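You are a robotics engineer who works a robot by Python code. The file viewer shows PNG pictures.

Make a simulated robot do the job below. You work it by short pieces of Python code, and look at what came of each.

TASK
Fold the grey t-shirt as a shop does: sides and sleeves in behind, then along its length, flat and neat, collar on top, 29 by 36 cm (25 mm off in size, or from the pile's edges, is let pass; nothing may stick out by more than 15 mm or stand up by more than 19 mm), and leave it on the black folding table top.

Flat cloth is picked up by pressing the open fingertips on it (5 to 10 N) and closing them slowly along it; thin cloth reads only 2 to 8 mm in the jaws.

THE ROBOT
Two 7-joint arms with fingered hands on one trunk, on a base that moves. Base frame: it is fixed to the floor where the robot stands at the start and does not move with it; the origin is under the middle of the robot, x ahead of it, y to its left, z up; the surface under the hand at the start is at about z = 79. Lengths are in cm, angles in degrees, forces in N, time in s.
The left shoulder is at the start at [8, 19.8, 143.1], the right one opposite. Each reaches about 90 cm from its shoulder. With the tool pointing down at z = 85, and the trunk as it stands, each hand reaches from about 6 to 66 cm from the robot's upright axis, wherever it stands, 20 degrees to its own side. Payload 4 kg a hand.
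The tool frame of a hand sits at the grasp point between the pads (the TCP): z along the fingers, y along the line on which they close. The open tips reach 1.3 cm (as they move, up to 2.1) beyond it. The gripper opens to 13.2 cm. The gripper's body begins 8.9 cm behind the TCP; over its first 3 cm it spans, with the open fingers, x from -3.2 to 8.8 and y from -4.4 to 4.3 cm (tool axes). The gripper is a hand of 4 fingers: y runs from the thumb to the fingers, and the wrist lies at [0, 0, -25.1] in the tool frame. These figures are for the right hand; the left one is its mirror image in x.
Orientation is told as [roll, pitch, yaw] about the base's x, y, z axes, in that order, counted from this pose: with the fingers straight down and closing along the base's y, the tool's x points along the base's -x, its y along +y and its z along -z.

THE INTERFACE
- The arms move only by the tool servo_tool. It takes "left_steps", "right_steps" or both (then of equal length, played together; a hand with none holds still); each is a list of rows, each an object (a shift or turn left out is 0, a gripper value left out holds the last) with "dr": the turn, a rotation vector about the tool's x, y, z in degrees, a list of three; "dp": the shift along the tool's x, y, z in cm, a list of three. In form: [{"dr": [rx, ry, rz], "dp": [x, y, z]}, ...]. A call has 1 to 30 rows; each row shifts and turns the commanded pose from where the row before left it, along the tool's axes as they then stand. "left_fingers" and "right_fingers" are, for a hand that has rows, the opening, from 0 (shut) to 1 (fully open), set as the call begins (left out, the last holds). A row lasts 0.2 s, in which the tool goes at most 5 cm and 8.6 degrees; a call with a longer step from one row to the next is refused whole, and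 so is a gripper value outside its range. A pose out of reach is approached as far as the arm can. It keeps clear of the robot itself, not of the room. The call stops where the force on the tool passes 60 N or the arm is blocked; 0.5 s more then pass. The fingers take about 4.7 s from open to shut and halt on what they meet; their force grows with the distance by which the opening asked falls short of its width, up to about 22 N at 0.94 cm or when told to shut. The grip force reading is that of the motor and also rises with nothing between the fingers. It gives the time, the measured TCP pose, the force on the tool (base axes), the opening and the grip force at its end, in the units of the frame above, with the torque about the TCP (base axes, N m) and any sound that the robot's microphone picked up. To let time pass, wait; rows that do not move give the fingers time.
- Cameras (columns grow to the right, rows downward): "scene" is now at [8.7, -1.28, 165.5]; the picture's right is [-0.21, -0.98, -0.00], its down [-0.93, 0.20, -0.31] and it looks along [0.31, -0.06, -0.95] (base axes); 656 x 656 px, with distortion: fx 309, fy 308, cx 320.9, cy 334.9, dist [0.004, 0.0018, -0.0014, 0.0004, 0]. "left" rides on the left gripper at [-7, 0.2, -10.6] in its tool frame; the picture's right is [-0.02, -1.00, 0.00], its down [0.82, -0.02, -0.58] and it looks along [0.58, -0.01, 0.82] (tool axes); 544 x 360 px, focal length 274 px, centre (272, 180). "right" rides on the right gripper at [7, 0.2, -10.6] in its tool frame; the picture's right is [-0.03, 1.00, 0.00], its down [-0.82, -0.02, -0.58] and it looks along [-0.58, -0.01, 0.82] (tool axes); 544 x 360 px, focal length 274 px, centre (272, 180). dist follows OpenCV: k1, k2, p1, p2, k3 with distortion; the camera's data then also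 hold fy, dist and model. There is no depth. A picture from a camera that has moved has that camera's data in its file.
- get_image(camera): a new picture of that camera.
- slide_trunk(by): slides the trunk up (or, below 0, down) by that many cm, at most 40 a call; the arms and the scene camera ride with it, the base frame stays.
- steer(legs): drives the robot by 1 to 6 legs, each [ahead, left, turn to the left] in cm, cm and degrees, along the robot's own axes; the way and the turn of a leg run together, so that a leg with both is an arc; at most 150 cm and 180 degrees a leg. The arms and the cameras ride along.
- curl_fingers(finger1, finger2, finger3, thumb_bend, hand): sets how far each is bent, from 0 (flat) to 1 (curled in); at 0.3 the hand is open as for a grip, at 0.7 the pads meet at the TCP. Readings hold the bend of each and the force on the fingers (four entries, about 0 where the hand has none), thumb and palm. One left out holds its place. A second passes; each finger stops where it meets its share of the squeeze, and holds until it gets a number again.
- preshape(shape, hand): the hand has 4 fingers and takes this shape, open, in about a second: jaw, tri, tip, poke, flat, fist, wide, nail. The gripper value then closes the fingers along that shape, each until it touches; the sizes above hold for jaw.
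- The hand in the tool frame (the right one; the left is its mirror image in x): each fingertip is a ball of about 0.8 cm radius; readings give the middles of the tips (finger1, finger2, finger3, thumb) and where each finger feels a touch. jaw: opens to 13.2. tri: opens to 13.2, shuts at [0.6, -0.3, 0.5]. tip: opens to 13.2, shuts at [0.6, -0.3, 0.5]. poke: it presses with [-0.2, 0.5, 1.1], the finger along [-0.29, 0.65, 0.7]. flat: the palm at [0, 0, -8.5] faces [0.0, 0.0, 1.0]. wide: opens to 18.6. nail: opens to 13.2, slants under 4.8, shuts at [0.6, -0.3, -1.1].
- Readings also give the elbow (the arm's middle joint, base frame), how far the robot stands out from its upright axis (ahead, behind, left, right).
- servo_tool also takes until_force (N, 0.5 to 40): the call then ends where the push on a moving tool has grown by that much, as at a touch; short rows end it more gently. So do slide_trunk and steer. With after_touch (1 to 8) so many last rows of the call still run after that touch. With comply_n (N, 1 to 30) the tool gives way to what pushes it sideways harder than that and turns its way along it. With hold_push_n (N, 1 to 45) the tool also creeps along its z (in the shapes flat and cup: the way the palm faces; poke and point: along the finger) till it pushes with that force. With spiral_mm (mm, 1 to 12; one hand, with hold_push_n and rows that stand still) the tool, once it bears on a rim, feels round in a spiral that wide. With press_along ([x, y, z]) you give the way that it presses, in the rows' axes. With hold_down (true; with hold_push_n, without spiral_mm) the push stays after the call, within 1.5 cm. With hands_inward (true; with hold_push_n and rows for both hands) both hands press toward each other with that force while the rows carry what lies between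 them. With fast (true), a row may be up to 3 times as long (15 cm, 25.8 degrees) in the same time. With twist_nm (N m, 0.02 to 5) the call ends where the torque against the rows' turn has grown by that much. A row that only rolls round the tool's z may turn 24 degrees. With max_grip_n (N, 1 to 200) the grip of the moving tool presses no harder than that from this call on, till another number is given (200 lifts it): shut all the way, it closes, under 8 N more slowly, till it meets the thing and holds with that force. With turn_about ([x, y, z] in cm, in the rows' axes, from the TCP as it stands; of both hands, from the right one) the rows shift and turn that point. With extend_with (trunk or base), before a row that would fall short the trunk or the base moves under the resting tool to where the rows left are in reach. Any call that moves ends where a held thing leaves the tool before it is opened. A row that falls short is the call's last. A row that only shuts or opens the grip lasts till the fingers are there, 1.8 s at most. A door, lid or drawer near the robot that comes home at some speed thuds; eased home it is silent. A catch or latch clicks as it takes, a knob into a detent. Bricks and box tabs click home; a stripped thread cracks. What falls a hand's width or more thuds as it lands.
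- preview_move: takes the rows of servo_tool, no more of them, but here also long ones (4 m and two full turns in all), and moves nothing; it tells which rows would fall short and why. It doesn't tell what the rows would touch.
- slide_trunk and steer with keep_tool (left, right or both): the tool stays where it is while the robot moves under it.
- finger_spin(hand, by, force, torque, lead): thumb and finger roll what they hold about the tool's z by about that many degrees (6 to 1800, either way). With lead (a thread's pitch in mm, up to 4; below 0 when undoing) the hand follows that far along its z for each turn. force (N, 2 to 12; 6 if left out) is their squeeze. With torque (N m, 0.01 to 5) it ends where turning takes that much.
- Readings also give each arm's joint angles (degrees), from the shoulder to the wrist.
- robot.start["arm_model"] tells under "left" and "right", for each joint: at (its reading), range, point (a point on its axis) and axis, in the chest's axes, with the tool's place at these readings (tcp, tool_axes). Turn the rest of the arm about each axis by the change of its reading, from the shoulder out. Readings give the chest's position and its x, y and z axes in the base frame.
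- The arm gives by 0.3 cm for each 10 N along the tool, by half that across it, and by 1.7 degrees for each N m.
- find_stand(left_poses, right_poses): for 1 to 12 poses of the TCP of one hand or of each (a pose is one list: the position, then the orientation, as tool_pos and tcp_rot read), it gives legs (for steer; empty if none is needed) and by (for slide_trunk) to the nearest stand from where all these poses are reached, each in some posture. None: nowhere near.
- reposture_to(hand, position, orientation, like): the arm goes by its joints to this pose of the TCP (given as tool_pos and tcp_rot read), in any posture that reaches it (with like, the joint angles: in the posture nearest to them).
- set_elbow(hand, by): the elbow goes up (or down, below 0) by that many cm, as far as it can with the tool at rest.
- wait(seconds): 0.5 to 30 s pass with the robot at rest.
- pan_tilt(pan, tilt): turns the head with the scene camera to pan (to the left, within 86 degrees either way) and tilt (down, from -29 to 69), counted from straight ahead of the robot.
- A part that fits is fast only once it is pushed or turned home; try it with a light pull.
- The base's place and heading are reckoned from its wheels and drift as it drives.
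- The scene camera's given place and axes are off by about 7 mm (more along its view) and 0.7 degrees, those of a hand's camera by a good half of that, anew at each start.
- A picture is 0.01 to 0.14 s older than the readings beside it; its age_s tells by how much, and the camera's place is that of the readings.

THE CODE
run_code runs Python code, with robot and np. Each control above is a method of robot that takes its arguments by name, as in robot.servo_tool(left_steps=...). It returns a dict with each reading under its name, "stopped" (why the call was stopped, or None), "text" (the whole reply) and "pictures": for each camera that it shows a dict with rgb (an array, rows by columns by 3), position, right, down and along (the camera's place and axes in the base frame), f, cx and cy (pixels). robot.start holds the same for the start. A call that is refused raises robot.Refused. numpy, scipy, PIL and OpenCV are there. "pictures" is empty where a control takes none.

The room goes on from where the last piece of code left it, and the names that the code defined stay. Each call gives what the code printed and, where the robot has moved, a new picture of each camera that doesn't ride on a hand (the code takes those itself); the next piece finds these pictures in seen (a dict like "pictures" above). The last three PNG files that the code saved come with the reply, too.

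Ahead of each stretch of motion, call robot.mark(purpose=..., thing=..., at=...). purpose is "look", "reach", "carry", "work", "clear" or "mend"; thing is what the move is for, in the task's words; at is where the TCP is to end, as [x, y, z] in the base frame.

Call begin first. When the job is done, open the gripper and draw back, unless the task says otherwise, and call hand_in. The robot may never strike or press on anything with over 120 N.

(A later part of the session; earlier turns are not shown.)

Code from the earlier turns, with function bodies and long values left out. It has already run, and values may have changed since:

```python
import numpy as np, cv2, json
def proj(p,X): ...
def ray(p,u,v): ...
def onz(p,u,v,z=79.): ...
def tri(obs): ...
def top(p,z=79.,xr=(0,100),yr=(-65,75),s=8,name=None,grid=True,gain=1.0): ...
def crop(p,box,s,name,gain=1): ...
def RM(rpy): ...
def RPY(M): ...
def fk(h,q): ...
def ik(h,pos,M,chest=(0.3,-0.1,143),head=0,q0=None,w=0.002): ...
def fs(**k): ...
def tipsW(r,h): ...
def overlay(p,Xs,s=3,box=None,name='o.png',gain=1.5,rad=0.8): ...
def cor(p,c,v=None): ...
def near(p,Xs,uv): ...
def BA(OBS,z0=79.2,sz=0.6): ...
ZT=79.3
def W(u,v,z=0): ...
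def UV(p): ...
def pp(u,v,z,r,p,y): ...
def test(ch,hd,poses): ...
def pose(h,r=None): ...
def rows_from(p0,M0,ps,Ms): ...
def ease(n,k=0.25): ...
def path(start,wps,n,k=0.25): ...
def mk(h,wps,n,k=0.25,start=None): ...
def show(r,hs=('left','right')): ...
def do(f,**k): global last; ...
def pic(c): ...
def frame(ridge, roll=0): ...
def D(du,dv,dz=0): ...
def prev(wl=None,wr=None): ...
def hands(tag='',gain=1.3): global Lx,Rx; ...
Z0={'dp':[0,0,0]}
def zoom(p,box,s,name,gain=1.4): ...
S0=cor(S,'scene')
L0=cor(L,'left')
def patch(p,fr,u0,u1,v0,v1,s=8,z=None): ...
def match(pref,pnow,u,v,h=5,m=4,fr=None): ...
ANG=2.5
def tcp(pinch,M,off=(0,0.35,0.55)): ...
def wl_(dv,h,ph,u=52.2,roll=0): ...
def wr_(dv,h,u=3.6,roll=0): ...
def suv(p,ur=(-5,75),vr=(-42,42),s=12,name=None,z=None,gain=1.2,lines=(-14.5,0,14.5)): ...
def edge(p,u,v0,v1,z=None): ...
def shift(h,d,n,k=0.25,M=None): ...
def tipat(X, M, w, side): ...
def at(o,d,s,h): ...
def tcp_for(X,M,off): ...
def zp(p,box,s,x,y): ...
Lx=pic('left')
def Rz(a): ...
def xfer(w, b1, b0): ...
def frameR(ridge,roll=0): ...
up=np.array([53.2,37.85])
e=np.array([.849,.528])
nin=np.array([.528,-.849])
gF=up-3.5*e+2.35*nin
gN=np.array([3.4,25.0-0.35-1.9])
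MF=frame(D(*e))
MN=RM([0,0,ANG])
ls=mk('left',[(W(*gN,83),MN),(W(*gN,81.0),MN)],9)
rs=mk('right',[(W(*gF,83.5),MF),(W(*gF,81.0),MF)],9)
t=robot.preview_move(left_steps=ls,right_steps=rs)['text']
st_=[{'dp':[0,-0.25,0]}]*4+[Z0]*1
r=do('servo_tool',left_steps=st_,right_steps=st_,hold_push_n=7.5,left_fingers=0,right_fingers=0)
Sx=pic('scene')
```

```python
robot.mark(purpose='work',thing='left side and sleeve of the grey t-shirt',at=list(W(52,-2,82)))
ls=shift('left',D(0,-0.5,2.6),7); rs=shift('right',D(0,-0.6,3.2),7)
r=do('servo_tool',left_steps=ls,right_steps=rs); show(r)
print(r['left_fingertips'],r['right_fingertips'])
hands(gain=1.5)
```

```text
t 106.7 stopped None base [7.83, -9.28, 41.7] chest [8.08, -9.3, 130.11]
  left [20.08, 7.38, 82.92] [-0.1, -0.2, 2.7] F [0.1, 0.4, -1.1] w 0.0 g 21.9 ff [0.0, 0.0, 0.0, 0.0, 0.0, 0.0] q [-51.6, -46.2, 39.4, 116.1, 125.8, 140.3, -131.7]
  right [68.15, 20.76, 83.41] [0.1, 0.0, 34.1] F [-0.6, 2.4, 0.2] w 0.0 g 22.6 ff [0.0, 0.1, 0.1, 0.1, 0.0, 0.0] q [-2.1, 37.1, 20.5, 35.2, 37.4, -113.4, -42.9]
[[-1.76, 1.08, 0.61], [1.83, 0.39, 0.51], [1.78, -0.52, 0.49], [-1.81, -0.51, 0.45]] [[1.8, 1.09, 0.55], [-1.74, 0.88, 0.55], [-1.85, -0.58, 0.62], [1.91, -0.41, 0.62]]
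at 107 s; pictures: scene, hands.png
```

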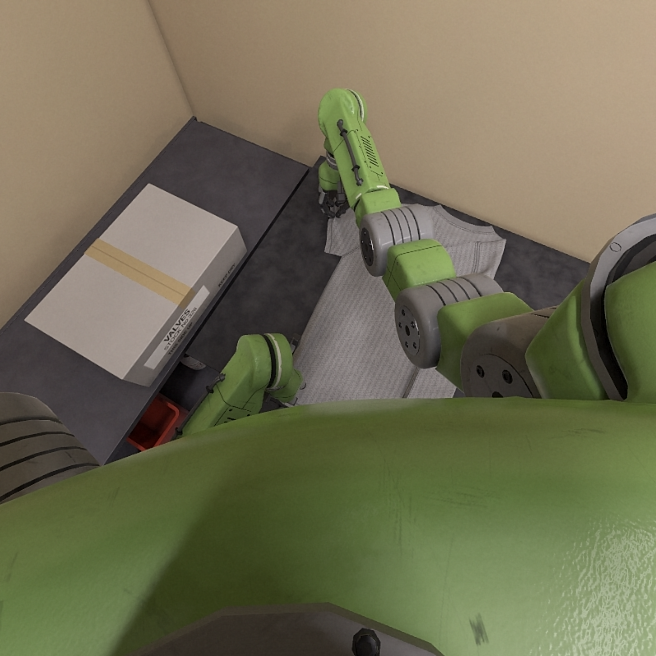

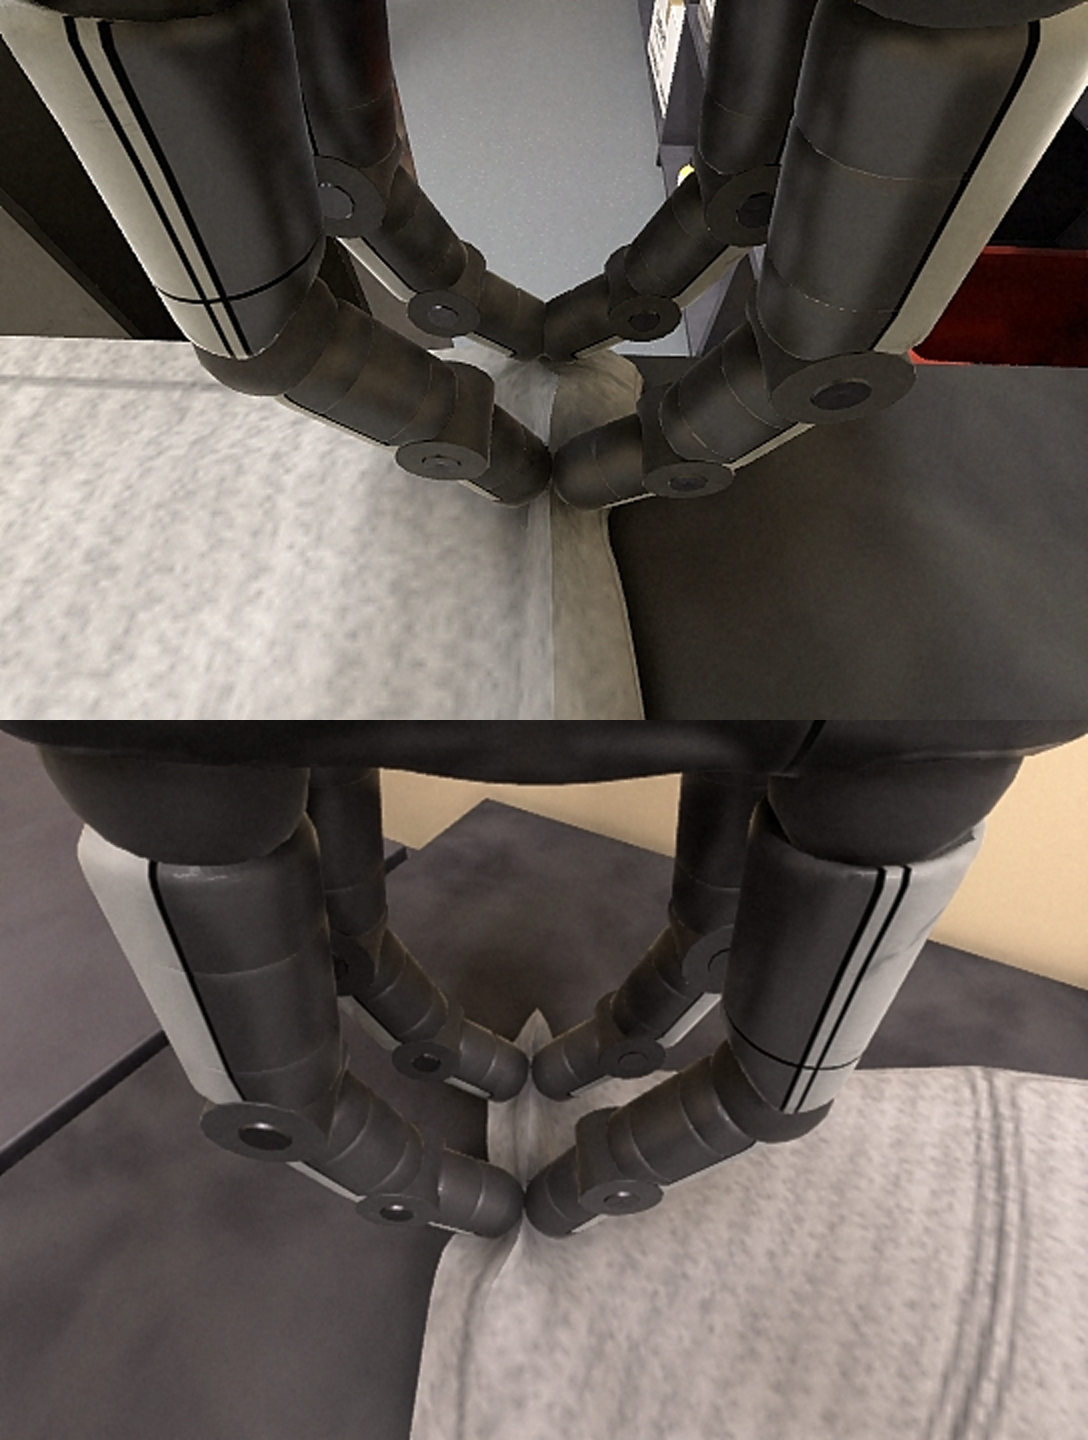

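```python
def wf_(dv,h,ph,u=51.5,roll=0,vf=15.3):
    c,s=np.cos(np.radians(ph)),np.sin(np.radians(ph)); M=frame(D(.85,.53*c,.42*s),roll); return (tcp(W(u,vf+dv,ZT+h),M,(0,0.25,0.6)),M)
def wn_(dv,h,u=3.4,roll=0,vf=14.3):
    M=RM([roll,0,ANG]); return (tcp(W(u,vf+dv,ZT+h),M,(0,0.2,0.55)),M)
WF=[wf_(15.2,9,30,51.8),wf_(8.7,15,60,51.7),wf_(0,17,90)]
WN=[wn_(6.1,4.5),wn_(3.7,6.6),wn_(0,7.4)]
ls=mk('left',WN,15); rs=mk('right',WF,15)
t=robot.preview_move(left_steps=ls,right_steps=rs)['text']; print(t)
if 'every row' in t:
    r=do('servo_tool',left_steps=ls,right_steps=rs); show(r)
    hands(gain=1.5); Sx=pic('scene'); crop(Sx,(240,130,540,420),4,'a.png',1.2)
```

```text
every row is in reach
left fingertips at the last pose, as now bent (base frame): [[22.1, 1.2, 86.6], [18.5, 0.5, 86.7], [18.6, -0.4, 86.7], [22.2, -0.4, 86.7]]
right fingertips at the last pose, as now bent (base frame): [[66.7, 4.3, 95.6], [70.0, 4.2, 97.1], [70.1, 2.7, 97.1], [66.7, 2.8, 95.4]]
t 110.4 stopped None base [7.83, -9.28, 41.7] chest [8.03, -9.4, 130.21]
  left [20.33, 0.13, 87.11] [0.2, 0.1, 2.3] F [1.2, 0.9, 1.1] w 0.0 g 21.5 ff [0.0, 0.0, 0.1, 0.1, 0.0, 0.0] q [-70.3, -47.5, 54.1, 108.5, 114.1, 154.5, -125.1]
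  right [68.18, 3.24, 96.87] [-0.1, -26.4, 2.6] F [-0.1, 0.4, 1.3] w 0.0 g 21.8 ff [0.0, 0.0, 0.1, 0.0, 0.0, 0.0] q [6.0, -12.7, 55.3, 84.5, 33.1, -131.2, -15.4]
at 111 s; pictures: scene, hands.png, a.png
```

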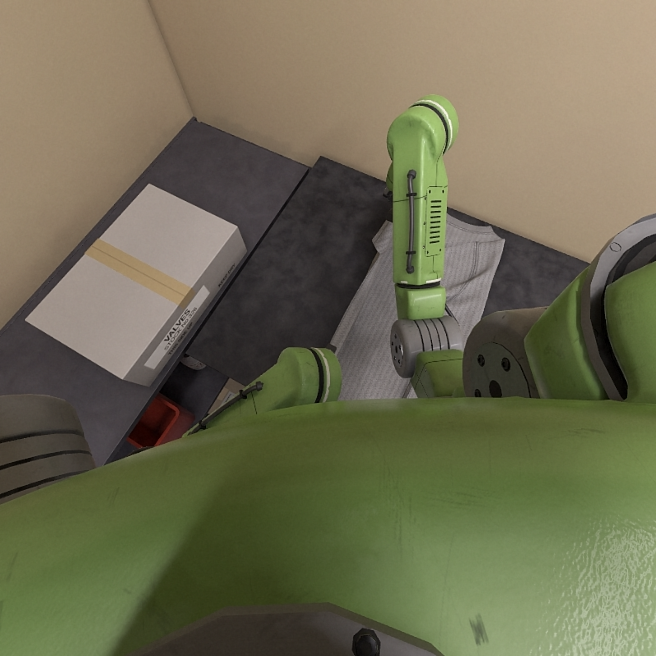

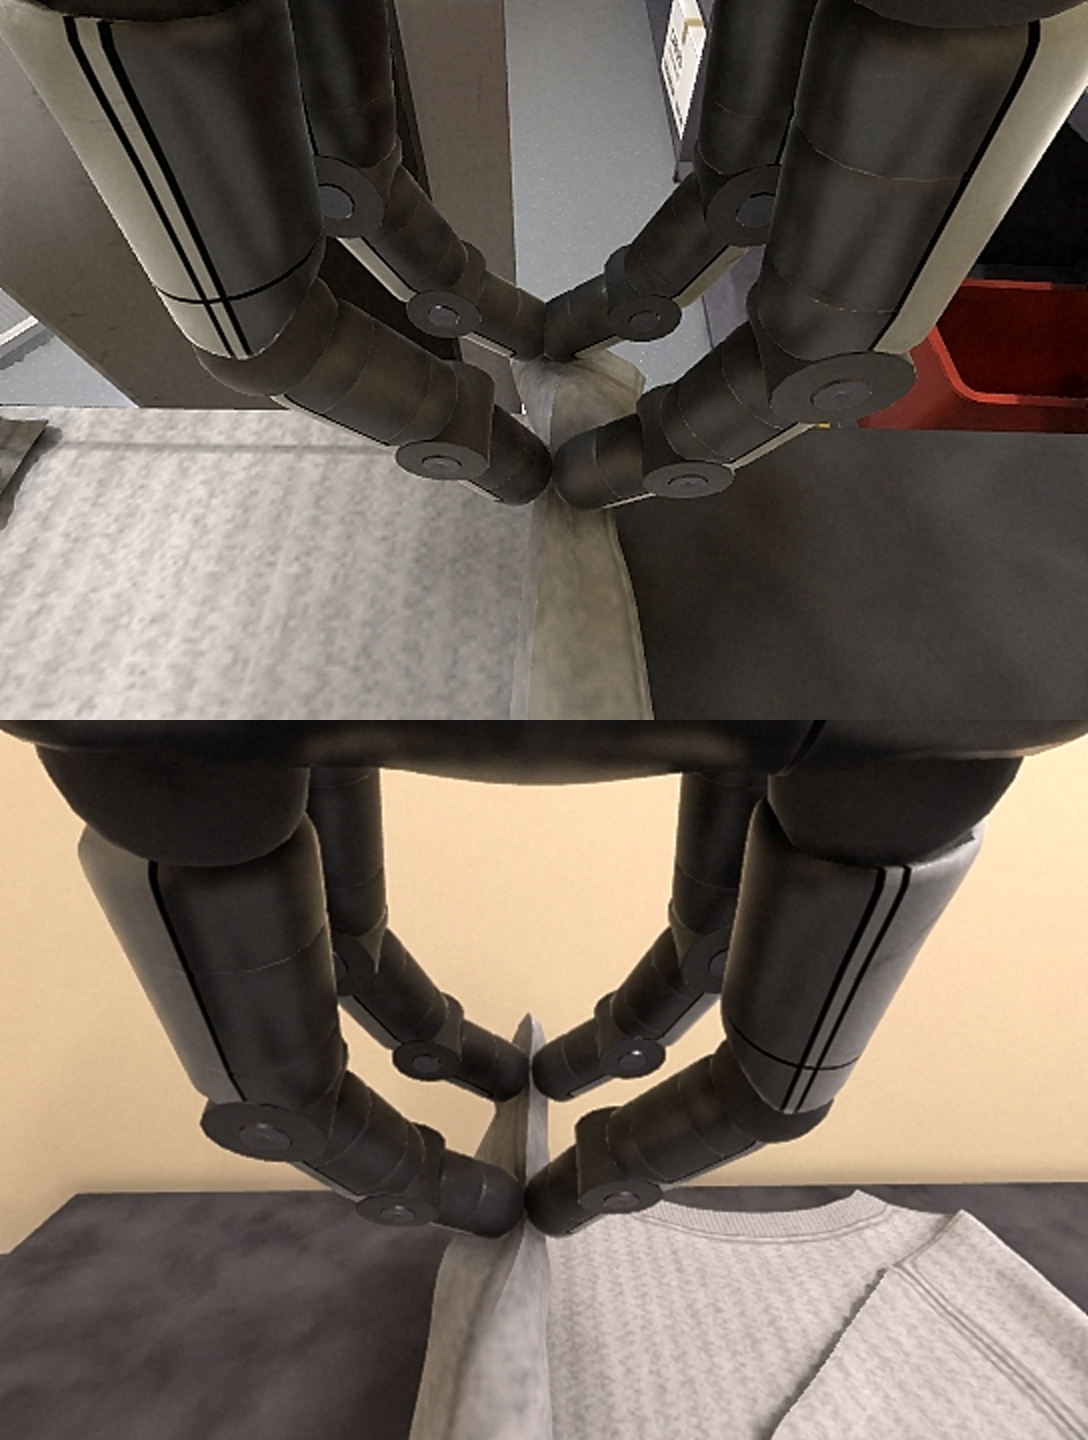

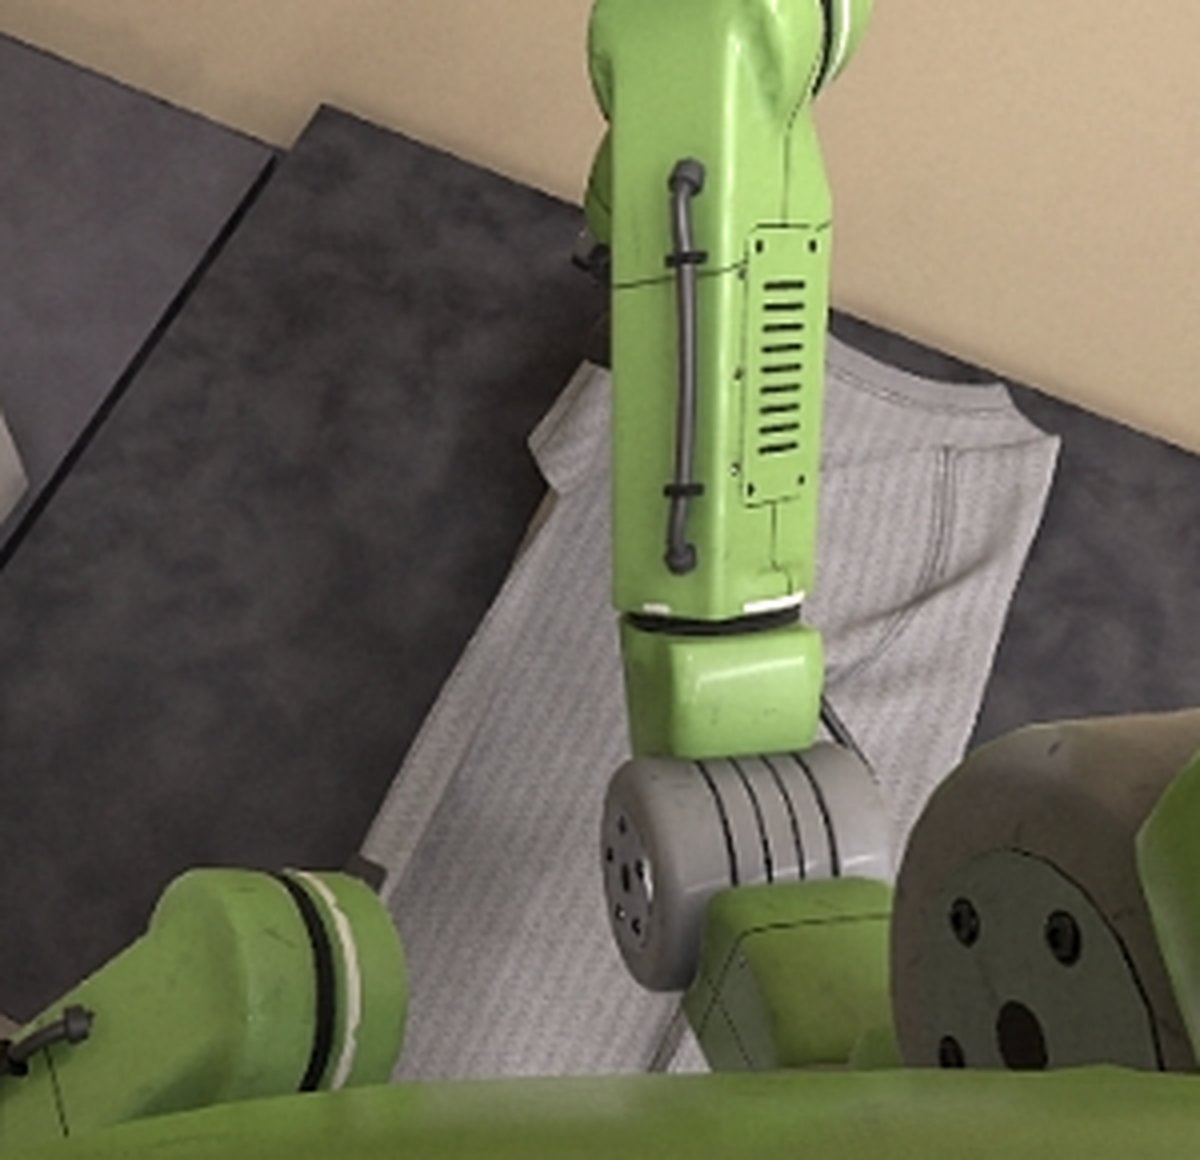

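```python
WF=[wf_(-8.0,14.3,120,roll=10),wf_(-13.2,9.0,150,roll=20),wf_(-15.6,4.0,170,roll=26)]
WN=[wn_(-3.5,6.4,roll=2),wn_(-5.7,4.4,roll=4),wn_(-6.6,2.5,roll=6)]
ls=mk('left',WN,16); rs=mk('right',WF,16)
t=robot.preview_move(left_steps=ls,right_steps=rs)['text']; print(t)
if 'every row' in t:
    r=do('servo_tool',left_steps=ls,right_steps=rs); show(r)
    hands(gain=1.4); Sx=pic('scene'); suv(Sx,name='a.png'); suv(Lx,(-4,14),(-8,20),30,name='b.png',gain=1.4,z=ZT+0.4)
    print([(u,edge(Sx,u,11,19.5)) for u in range(18,68,6)],[(u,edge(Lx,u,12.5,17,ZT+0.4)) for u in (1,7,8)])
    for u,v in [(24,0),(30,0)]: print(u,v,match(S0,Sx,u,v,h=2.8,m=2))
```

```text
every row is in reach
left fingertips at the last pose, as now bent (base frame): [[22.5, -5.3, 81.9], [18.9, -6.1, 81.9], [19.0, -7.0, 81.8], [22.6, -7.0, 81.8]]
right fingertips at the last pose, as now bent (base frame): [[67.9, -10.6, 83.6], [71.0, -12.5, 83.7], [70.4, -13.7, 83.0], [67.3, -11.8, 82.8]]
t 115.8 stopped None base [7.83, -9.28, 41.7] chest [8.04, -9.49, 130.42]
  left [20.72, -6.45, 82.48] [5.6, -0.1, 2.5] F [-0.3, -0.9, 0.7] w 0.0 g 22.3 ff [0.0, 0.1, 0.0, 0.0, 0.0, 0.0] q [-86.1, -32.3, 44.2, 98.0, 113.3, 150.7, -107.3]
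  right [68.87, -12.61, 83.74] [26.0, -4.2, -28.8] F [0.3, 2.0, 1.7] w 0.0 g 21.8 ff [0.0, 0.0, 0.0, 0.0, 0.0, 0.0] q [46.1, -21.1, 47.8, 79.2, 57.7, -110.6, -27.3]
[(18, 14.5), (24, 14.65), (30, 14.8), (36, 15.0), (42, 15.1), (48, 15.15), (54, 15.1), (60, 15.0), (66, 14.8)] [(1, 15.6), (7, 14.35), (8, 14.4)]
24 0 (0.47, (-0.125, 0.375))
30 0 (0.48, (-0.125, 0.25))
at 116 s; pictures: scene, hands.png, a.png, b.png
```

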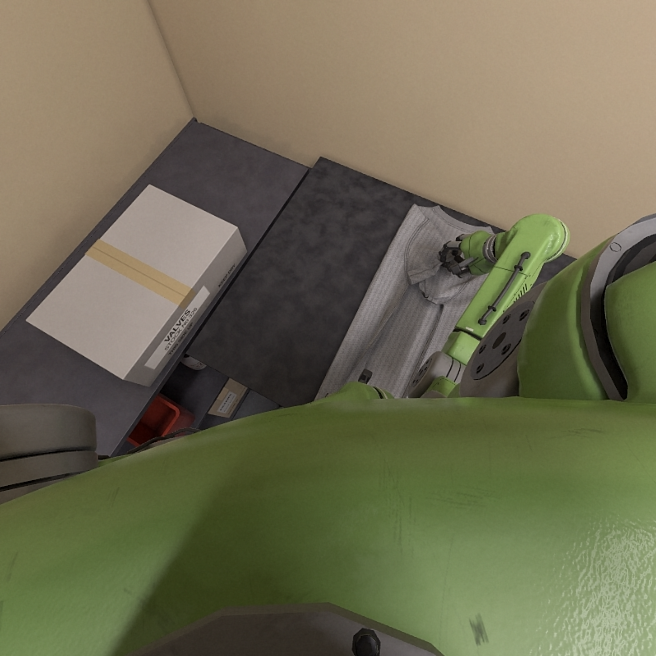

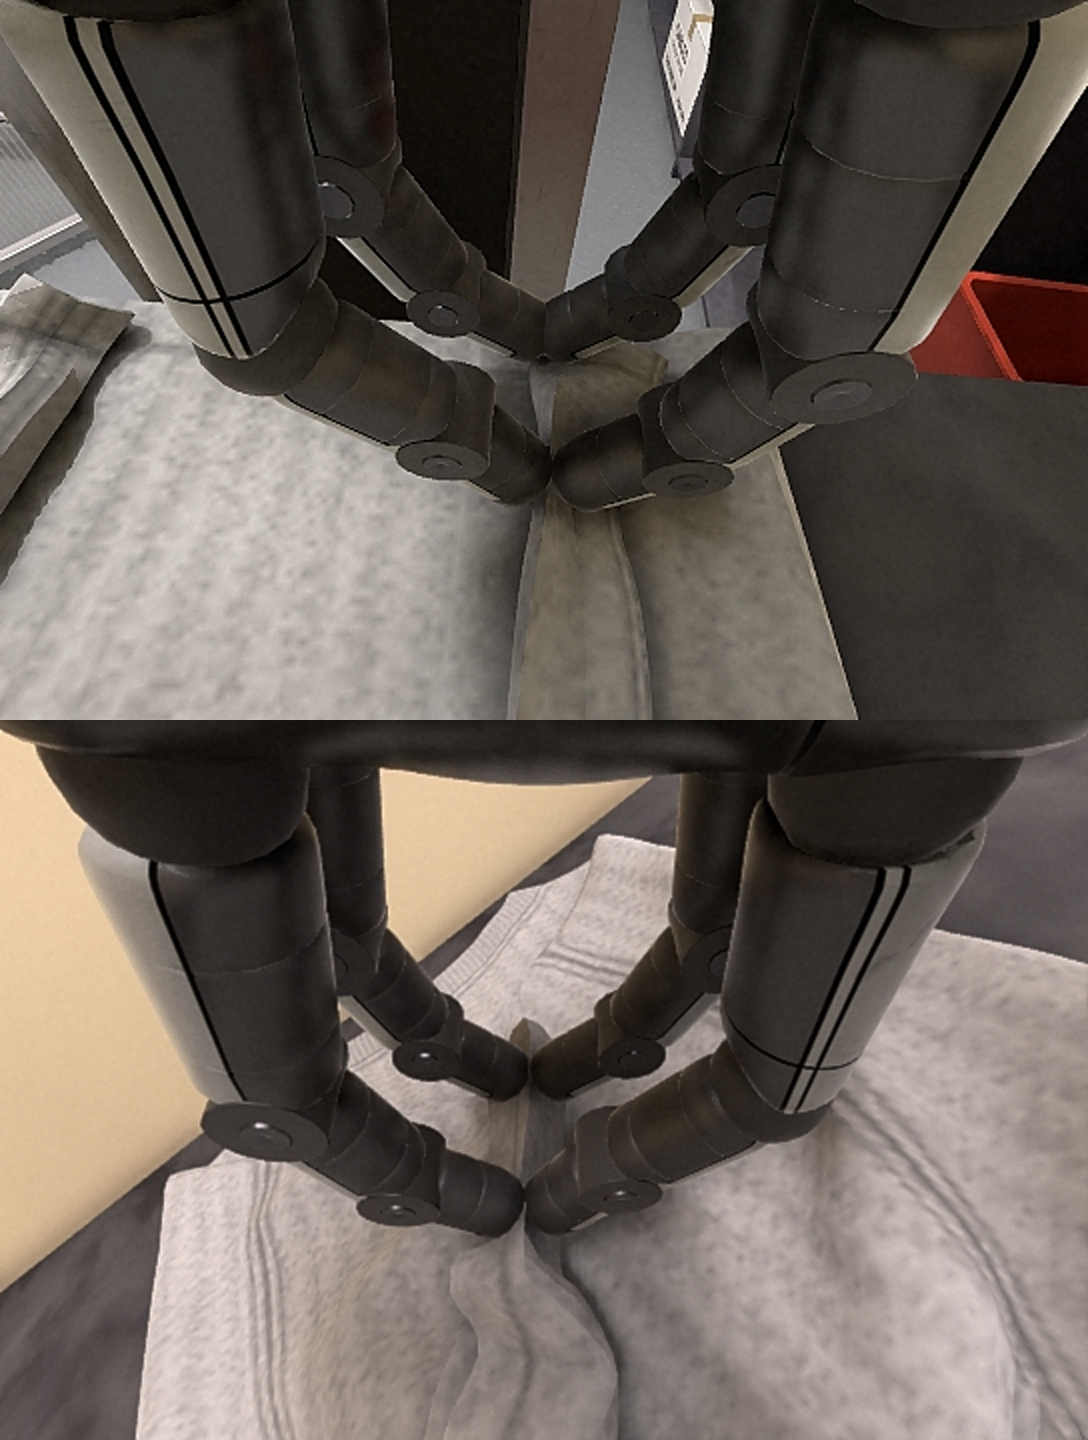

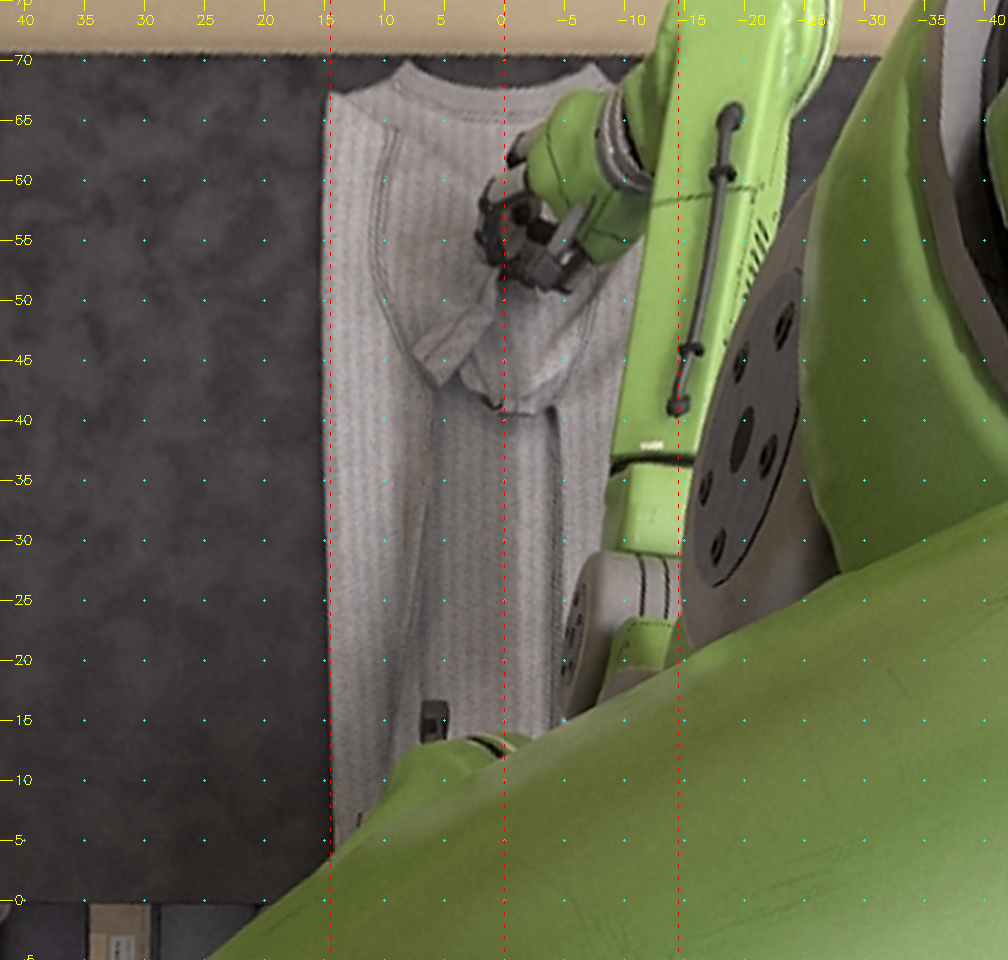

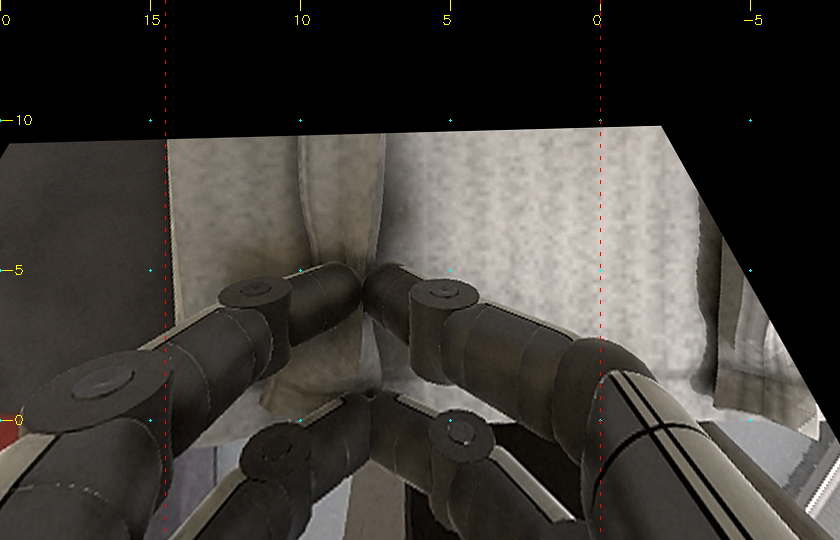

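```python
robot.mark(purpose='clear',thing='left side and sleeve of the grey t-shirt',at=list(W(48,-6,88)))
dF=D(-.53,-.85); dN=D(0,-1)
pF,MF=pose('right'); pN,MN=pose('left')
rs=mk('right',[(pF+dF*0.9+[0,0,-0.3],MF)],6); ls=mk('left',[(pN+dN*0.8+[0,0,-0.3],RM([3,0,ANG]))],6)
r=do('servo_tool',left_steps=ls,right_steps=rs,left_fingers=2.4/13.2,right_fingers=2.6/13.2); show(r)
hands(gain=1.4); Sx=pic('scene'); suv(Sx,name='a.png')
```

```text
t 117.6 stopped None base [7.83, -9.28, 41.7] chest [8.04, -9.5, 130.42]
  left [20.79, -7.24, 82.17] [3.4, 0.1, 2.5] F [-1.1, 1.0, -1.2] w 2.58 g 0.0 ff [0.1, 0.1, 0.1, 0.0, 0.0, 0.0] q [-85.6, -30.8, 41.2, 99.8, 117.4, 147.9, -104.7]
  right [68.42, -13.32, 83.47] [26.0, -4.1, -28.9] F [1.7, -0.5, 0.4] w 2.73 g 0.1 ff [0.0, 0.0, 0.0, 0.0, 0.0, 0.0] q [47.3, -21.9, 47.7, 79.8, 58.1, -110.8, -28.4]
at 118 s; pictures: scene, hands.png, a.png
```

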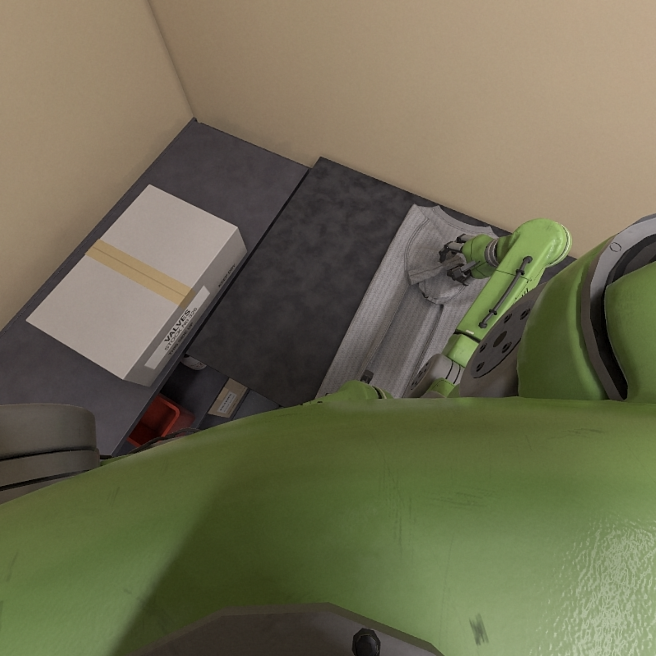

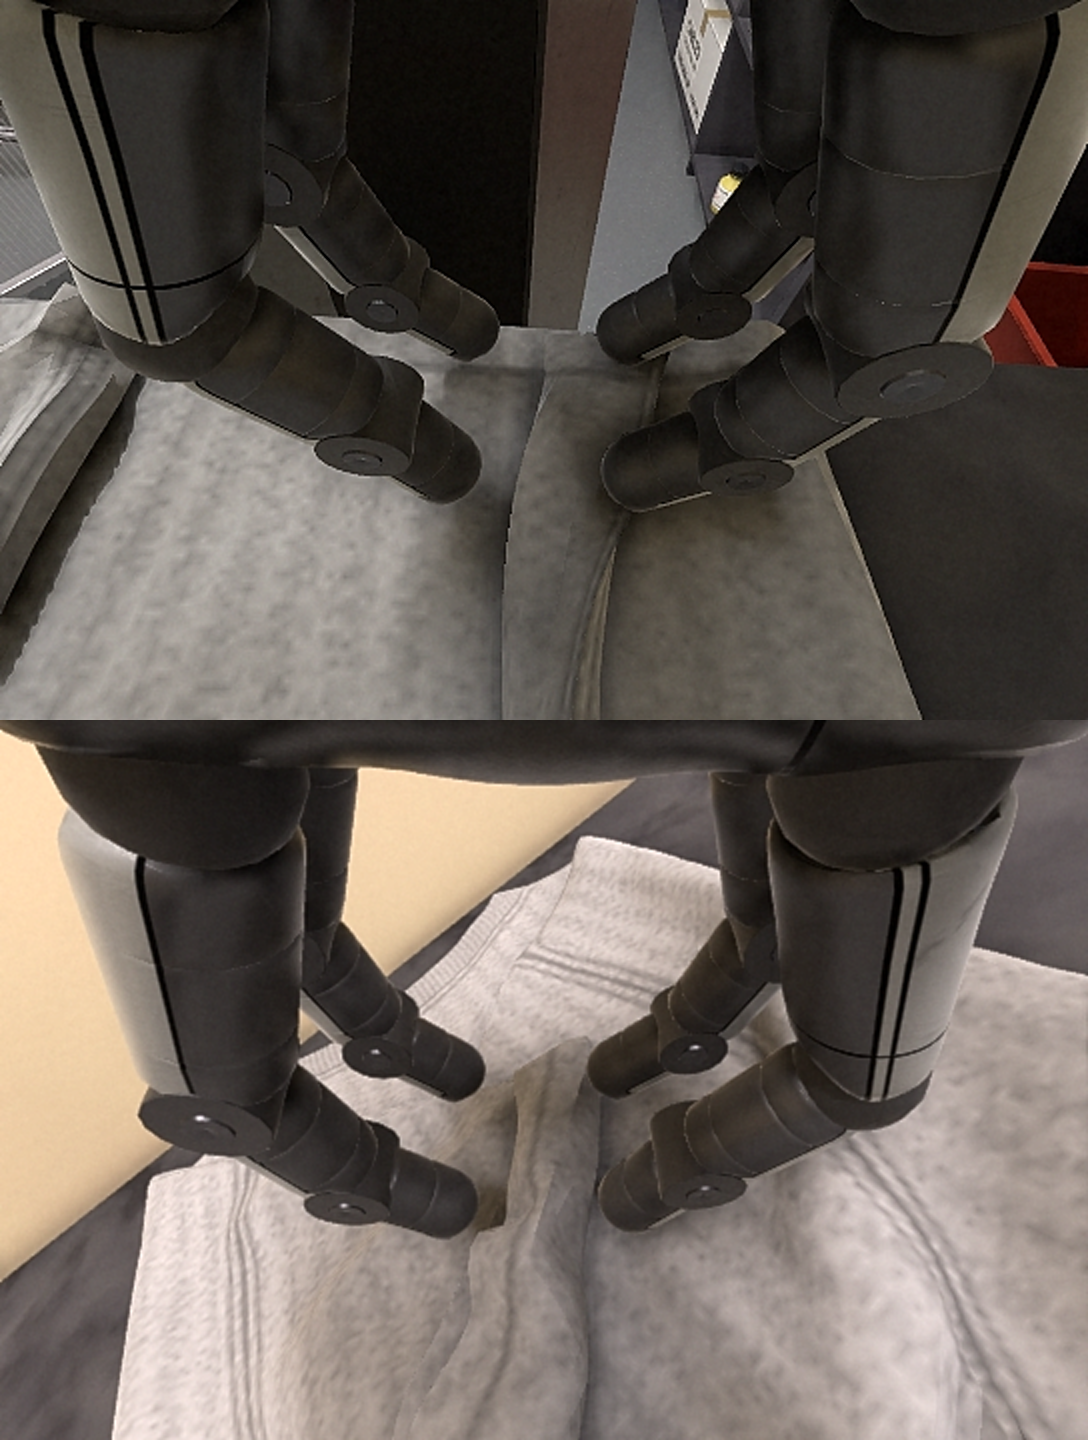

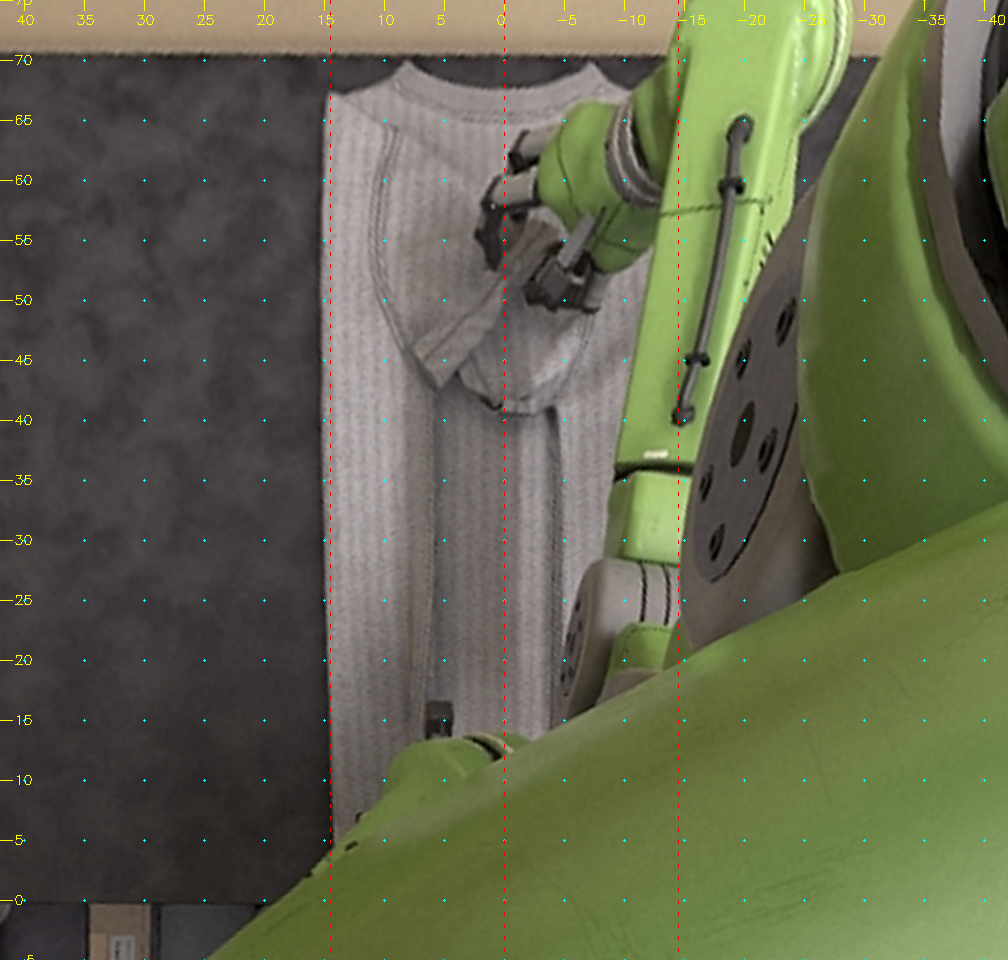

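```python
pF,MF=pose('right'); pN,MN=pose('left')
oN=pN+MN@[0,2.58/2+.8,.5]; print(UV(oN),oN[2]-ZT)
M2=RM([-4,0,ANG])
WN=[tipat(W(3.4,9.9,ZT+1.9),RM([-2,0,ANG]),2.58,1),tipat(W(3.4,9.3,ZT+1.5),M2,2.58,1),tipat(W(3.4,5.9,ZT+1.55),M2,2.58,1),tipat(W(3.4,4.9,ZT+2.6),M2,2.58,1),(W(5,4.5,86),RM([-2,0,ANG]))]
WF=[(pF+dF*3+[0,0,0.8],MF),(W(49,-5,89),RM([5,-12,ANG]))]
robot.mark(purpose='work',thing='edge of the folded left side',at=list(WN[-1][0]))
ls=mk('left',WN,20,0.12); rs=mk('right',WF,20)
t=robot.preview_move(left_steps=ls,right_steps=rs)['text']; print(t)
if 'every row' in t:
    r=do('servo_tool',left_steps=ls,right_steps=rs); show(r); print(r['stands out'])
    hands(gain=1.4); Sx=pic('scene'); suv(Sx,name='a.png')
```

```text
[3.46 8.81] 2.4948309782277107
left hand would fall short: row 13, 14, 15, 16, 17 (row 13: the arm would meet the other arm; short by 0.6 cm and 0.0 degrees; the last pose is in reach with the trunk moved by 5.0 cm; with extend_with the robot looks for a place from which the rows are in reach)
left fingertips at the last pose, as now bent (base frame): [[24.1, -7.3, 85.4], [20.5, -7.5, 85.4], [20.7, -11.5, 85.6], [24.3, -11.4, 85.6]]
right fingertips at the last pose, as now bent (base frame): [[65.0, -14.9, 88.3], [68.5, -14.7, 89.0], [68.8, -18.9, 88.7], [65.3, -19.0, 87.9]]
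at 118 s; pictures: scene
```

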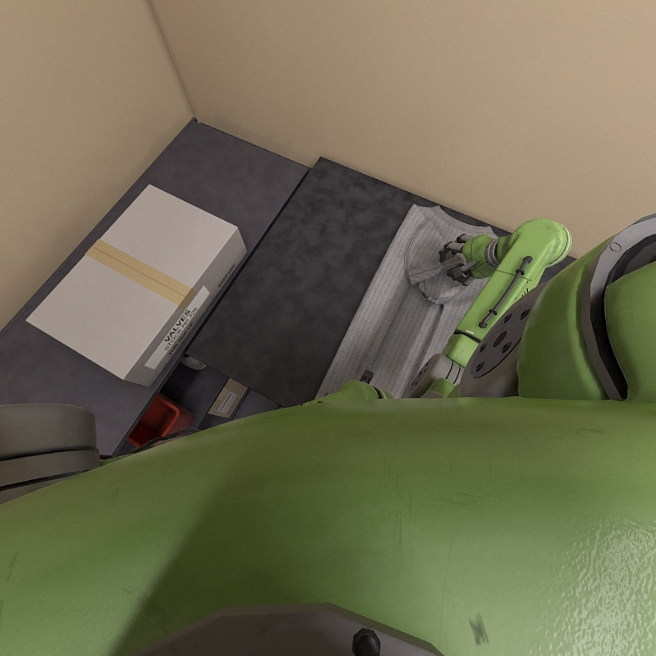

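```python
M2=RM([-9,0,ANG])
WN=[tipat(W(3.4,9.9,ZT+1.9),RM([-3,0,ANG]),2.58,1),tipat(W(3.4,9.3,ZT+1.5),RM([-6,0,ANG]),2.58,1),tipat(W(3.4,5.9,ZT+1.55),M2,2.58,1),tipat(W(3.4,5.0,ZT+2.6),M2,2.58,1),(W(5,6.5,86),RM([-4,0,ANG]))]
ls=mk('left',WN,20,0.12); rs=mk('right',WF,20)
t=robot.preview_move(left_steps=ls,right_steps=rs)['text']; print(t)
if 'every row' in t:
    r=do('servo_tool',left_steps=ls,right_steps=rs); show(r); print(r['stands out'])
    hands(gain=1.4); Sx=pic('scene'); suv(Sx,name='a.png')
```

```text
every row is in reach
left fingertips at the last pose, as now bent (base frame): [[24.0, -5.4, 85.3], [20.4, -5.5, 85.3], [20.6, -9.5, 85.6], [24.2, -9.4, 85.6]]
right fingertips at the last pose, as now bent (base frame): [[65.0, -14.9, 88.3], [68.5, -14.7, 89.0], [68.8, -18.9, 88.7], [65.3, -19.0, 87.9]]
t 121.9 stopped None base [7.83, -9.28, 41.7] chest [8.04, -9.48, 130.42]
  left [22.27, -7.38, 85.96] [-4.2, 0.1, 2.6] F [-0.1, -1.2, 0.7] w 2.58 g 0.0 ff [0.1, 0.0, 0.0, 0.0, 0.1, 0.0] q [-78.8, -33.6, 46.0, 103.8, 121.8, 149.8, -110.6]
  right [66.82, -16.92, 88.99] [5.3, -12.1, 2.3] F [-0.5, -0.4, 0.9] w 2.73 g 0.0 ff [0.0, 0.1, 0.1, 0.1, 0.0, 0.1] q [42.8, -22.7, 55.9, 83.9, 55.2, -133.0, -42.7]
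[44.0, 28.0, 37.0, 51.0]
at 122 s; pictures: scene, hands.png, a.png
```

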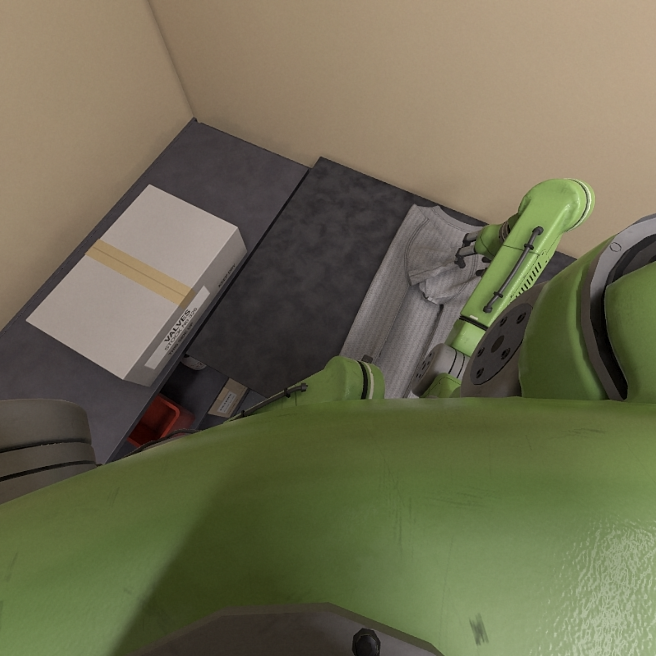

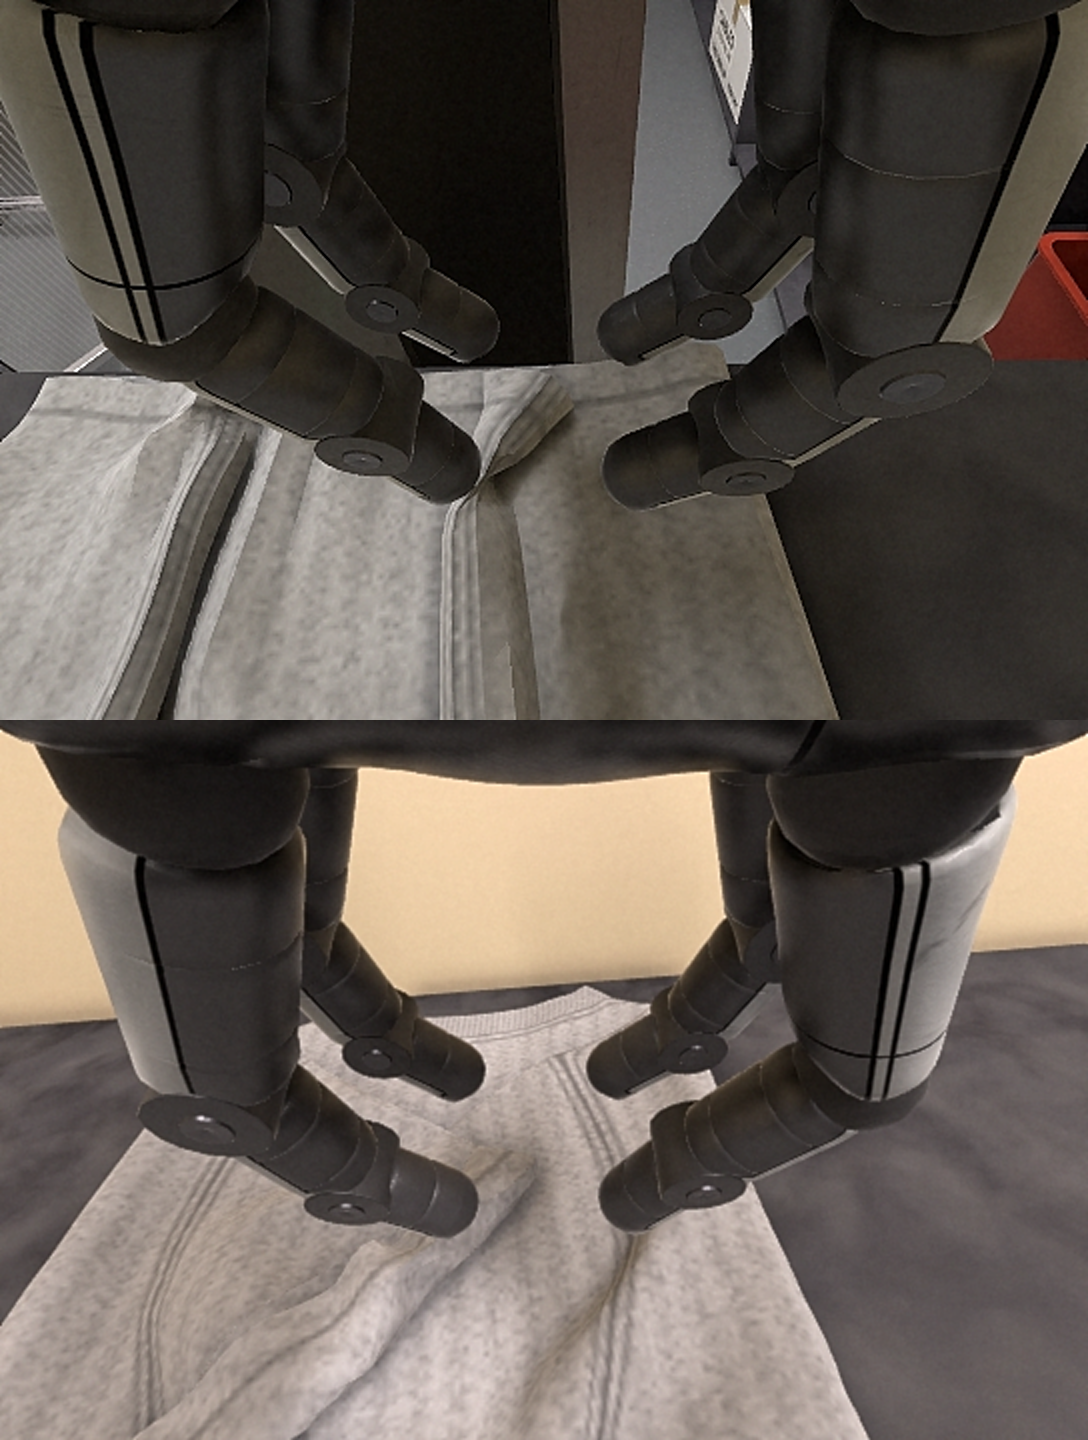

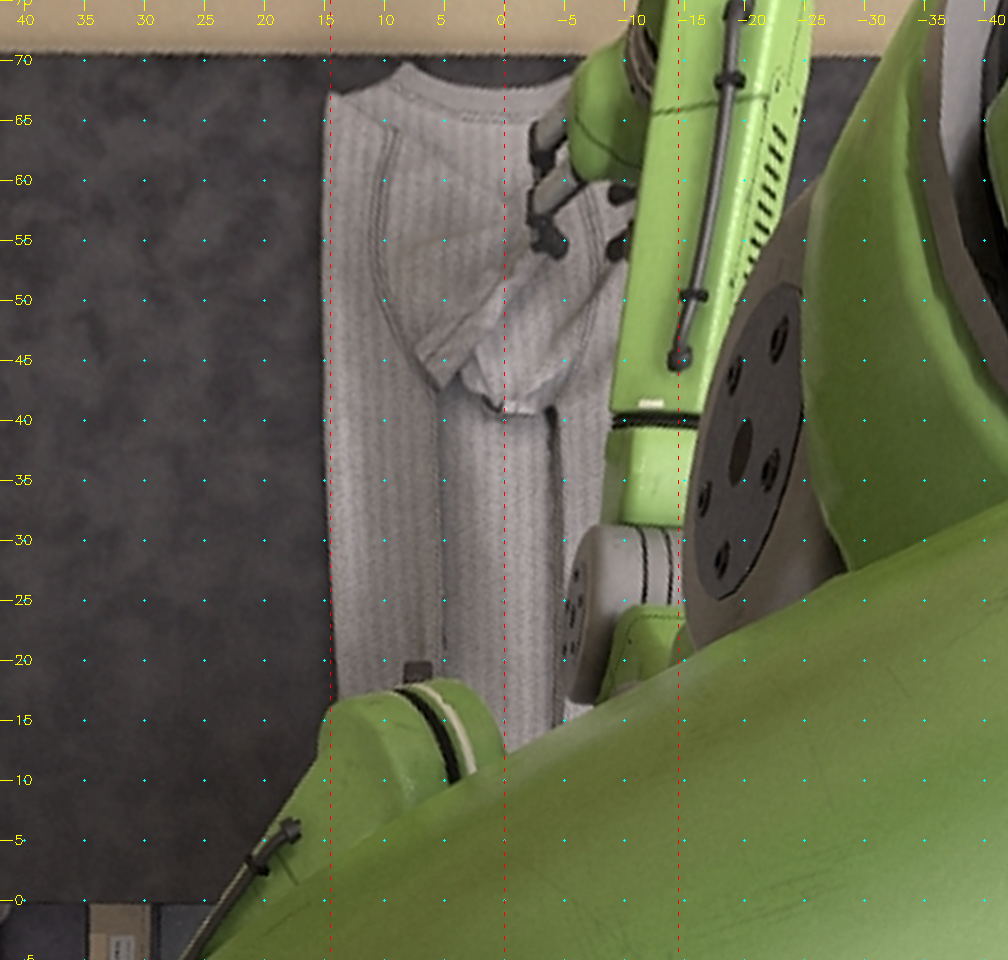

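```python
suv(Lx,(-4,16),(-18,20),28,name='b.png',gain=1.5,z=ZT+0.4)
print([(u,edge(Sx,u,11,19.5)) for u in range(18,68,6)],[(u,edge(Lx,u,11,17,ZT+0.4)) for u in (0.5,6,8,10,11.5)])
zoom(Lx,(0,160,420,360),3,'a.png',1.6)
```

```text
[(18, 13.85), (24, 14.25), (30, 14.6), (36, 14.85), (42, 15.0), (48, 15.1), (54, 15.15), (60, 15.05), (66, 14.8)] [(0.5, 13.35), (6, 12.9), (8, 13.15), (10, 13.35), (11.5, 11.0)]
at 122 s; pictures: b.png, a.png
```

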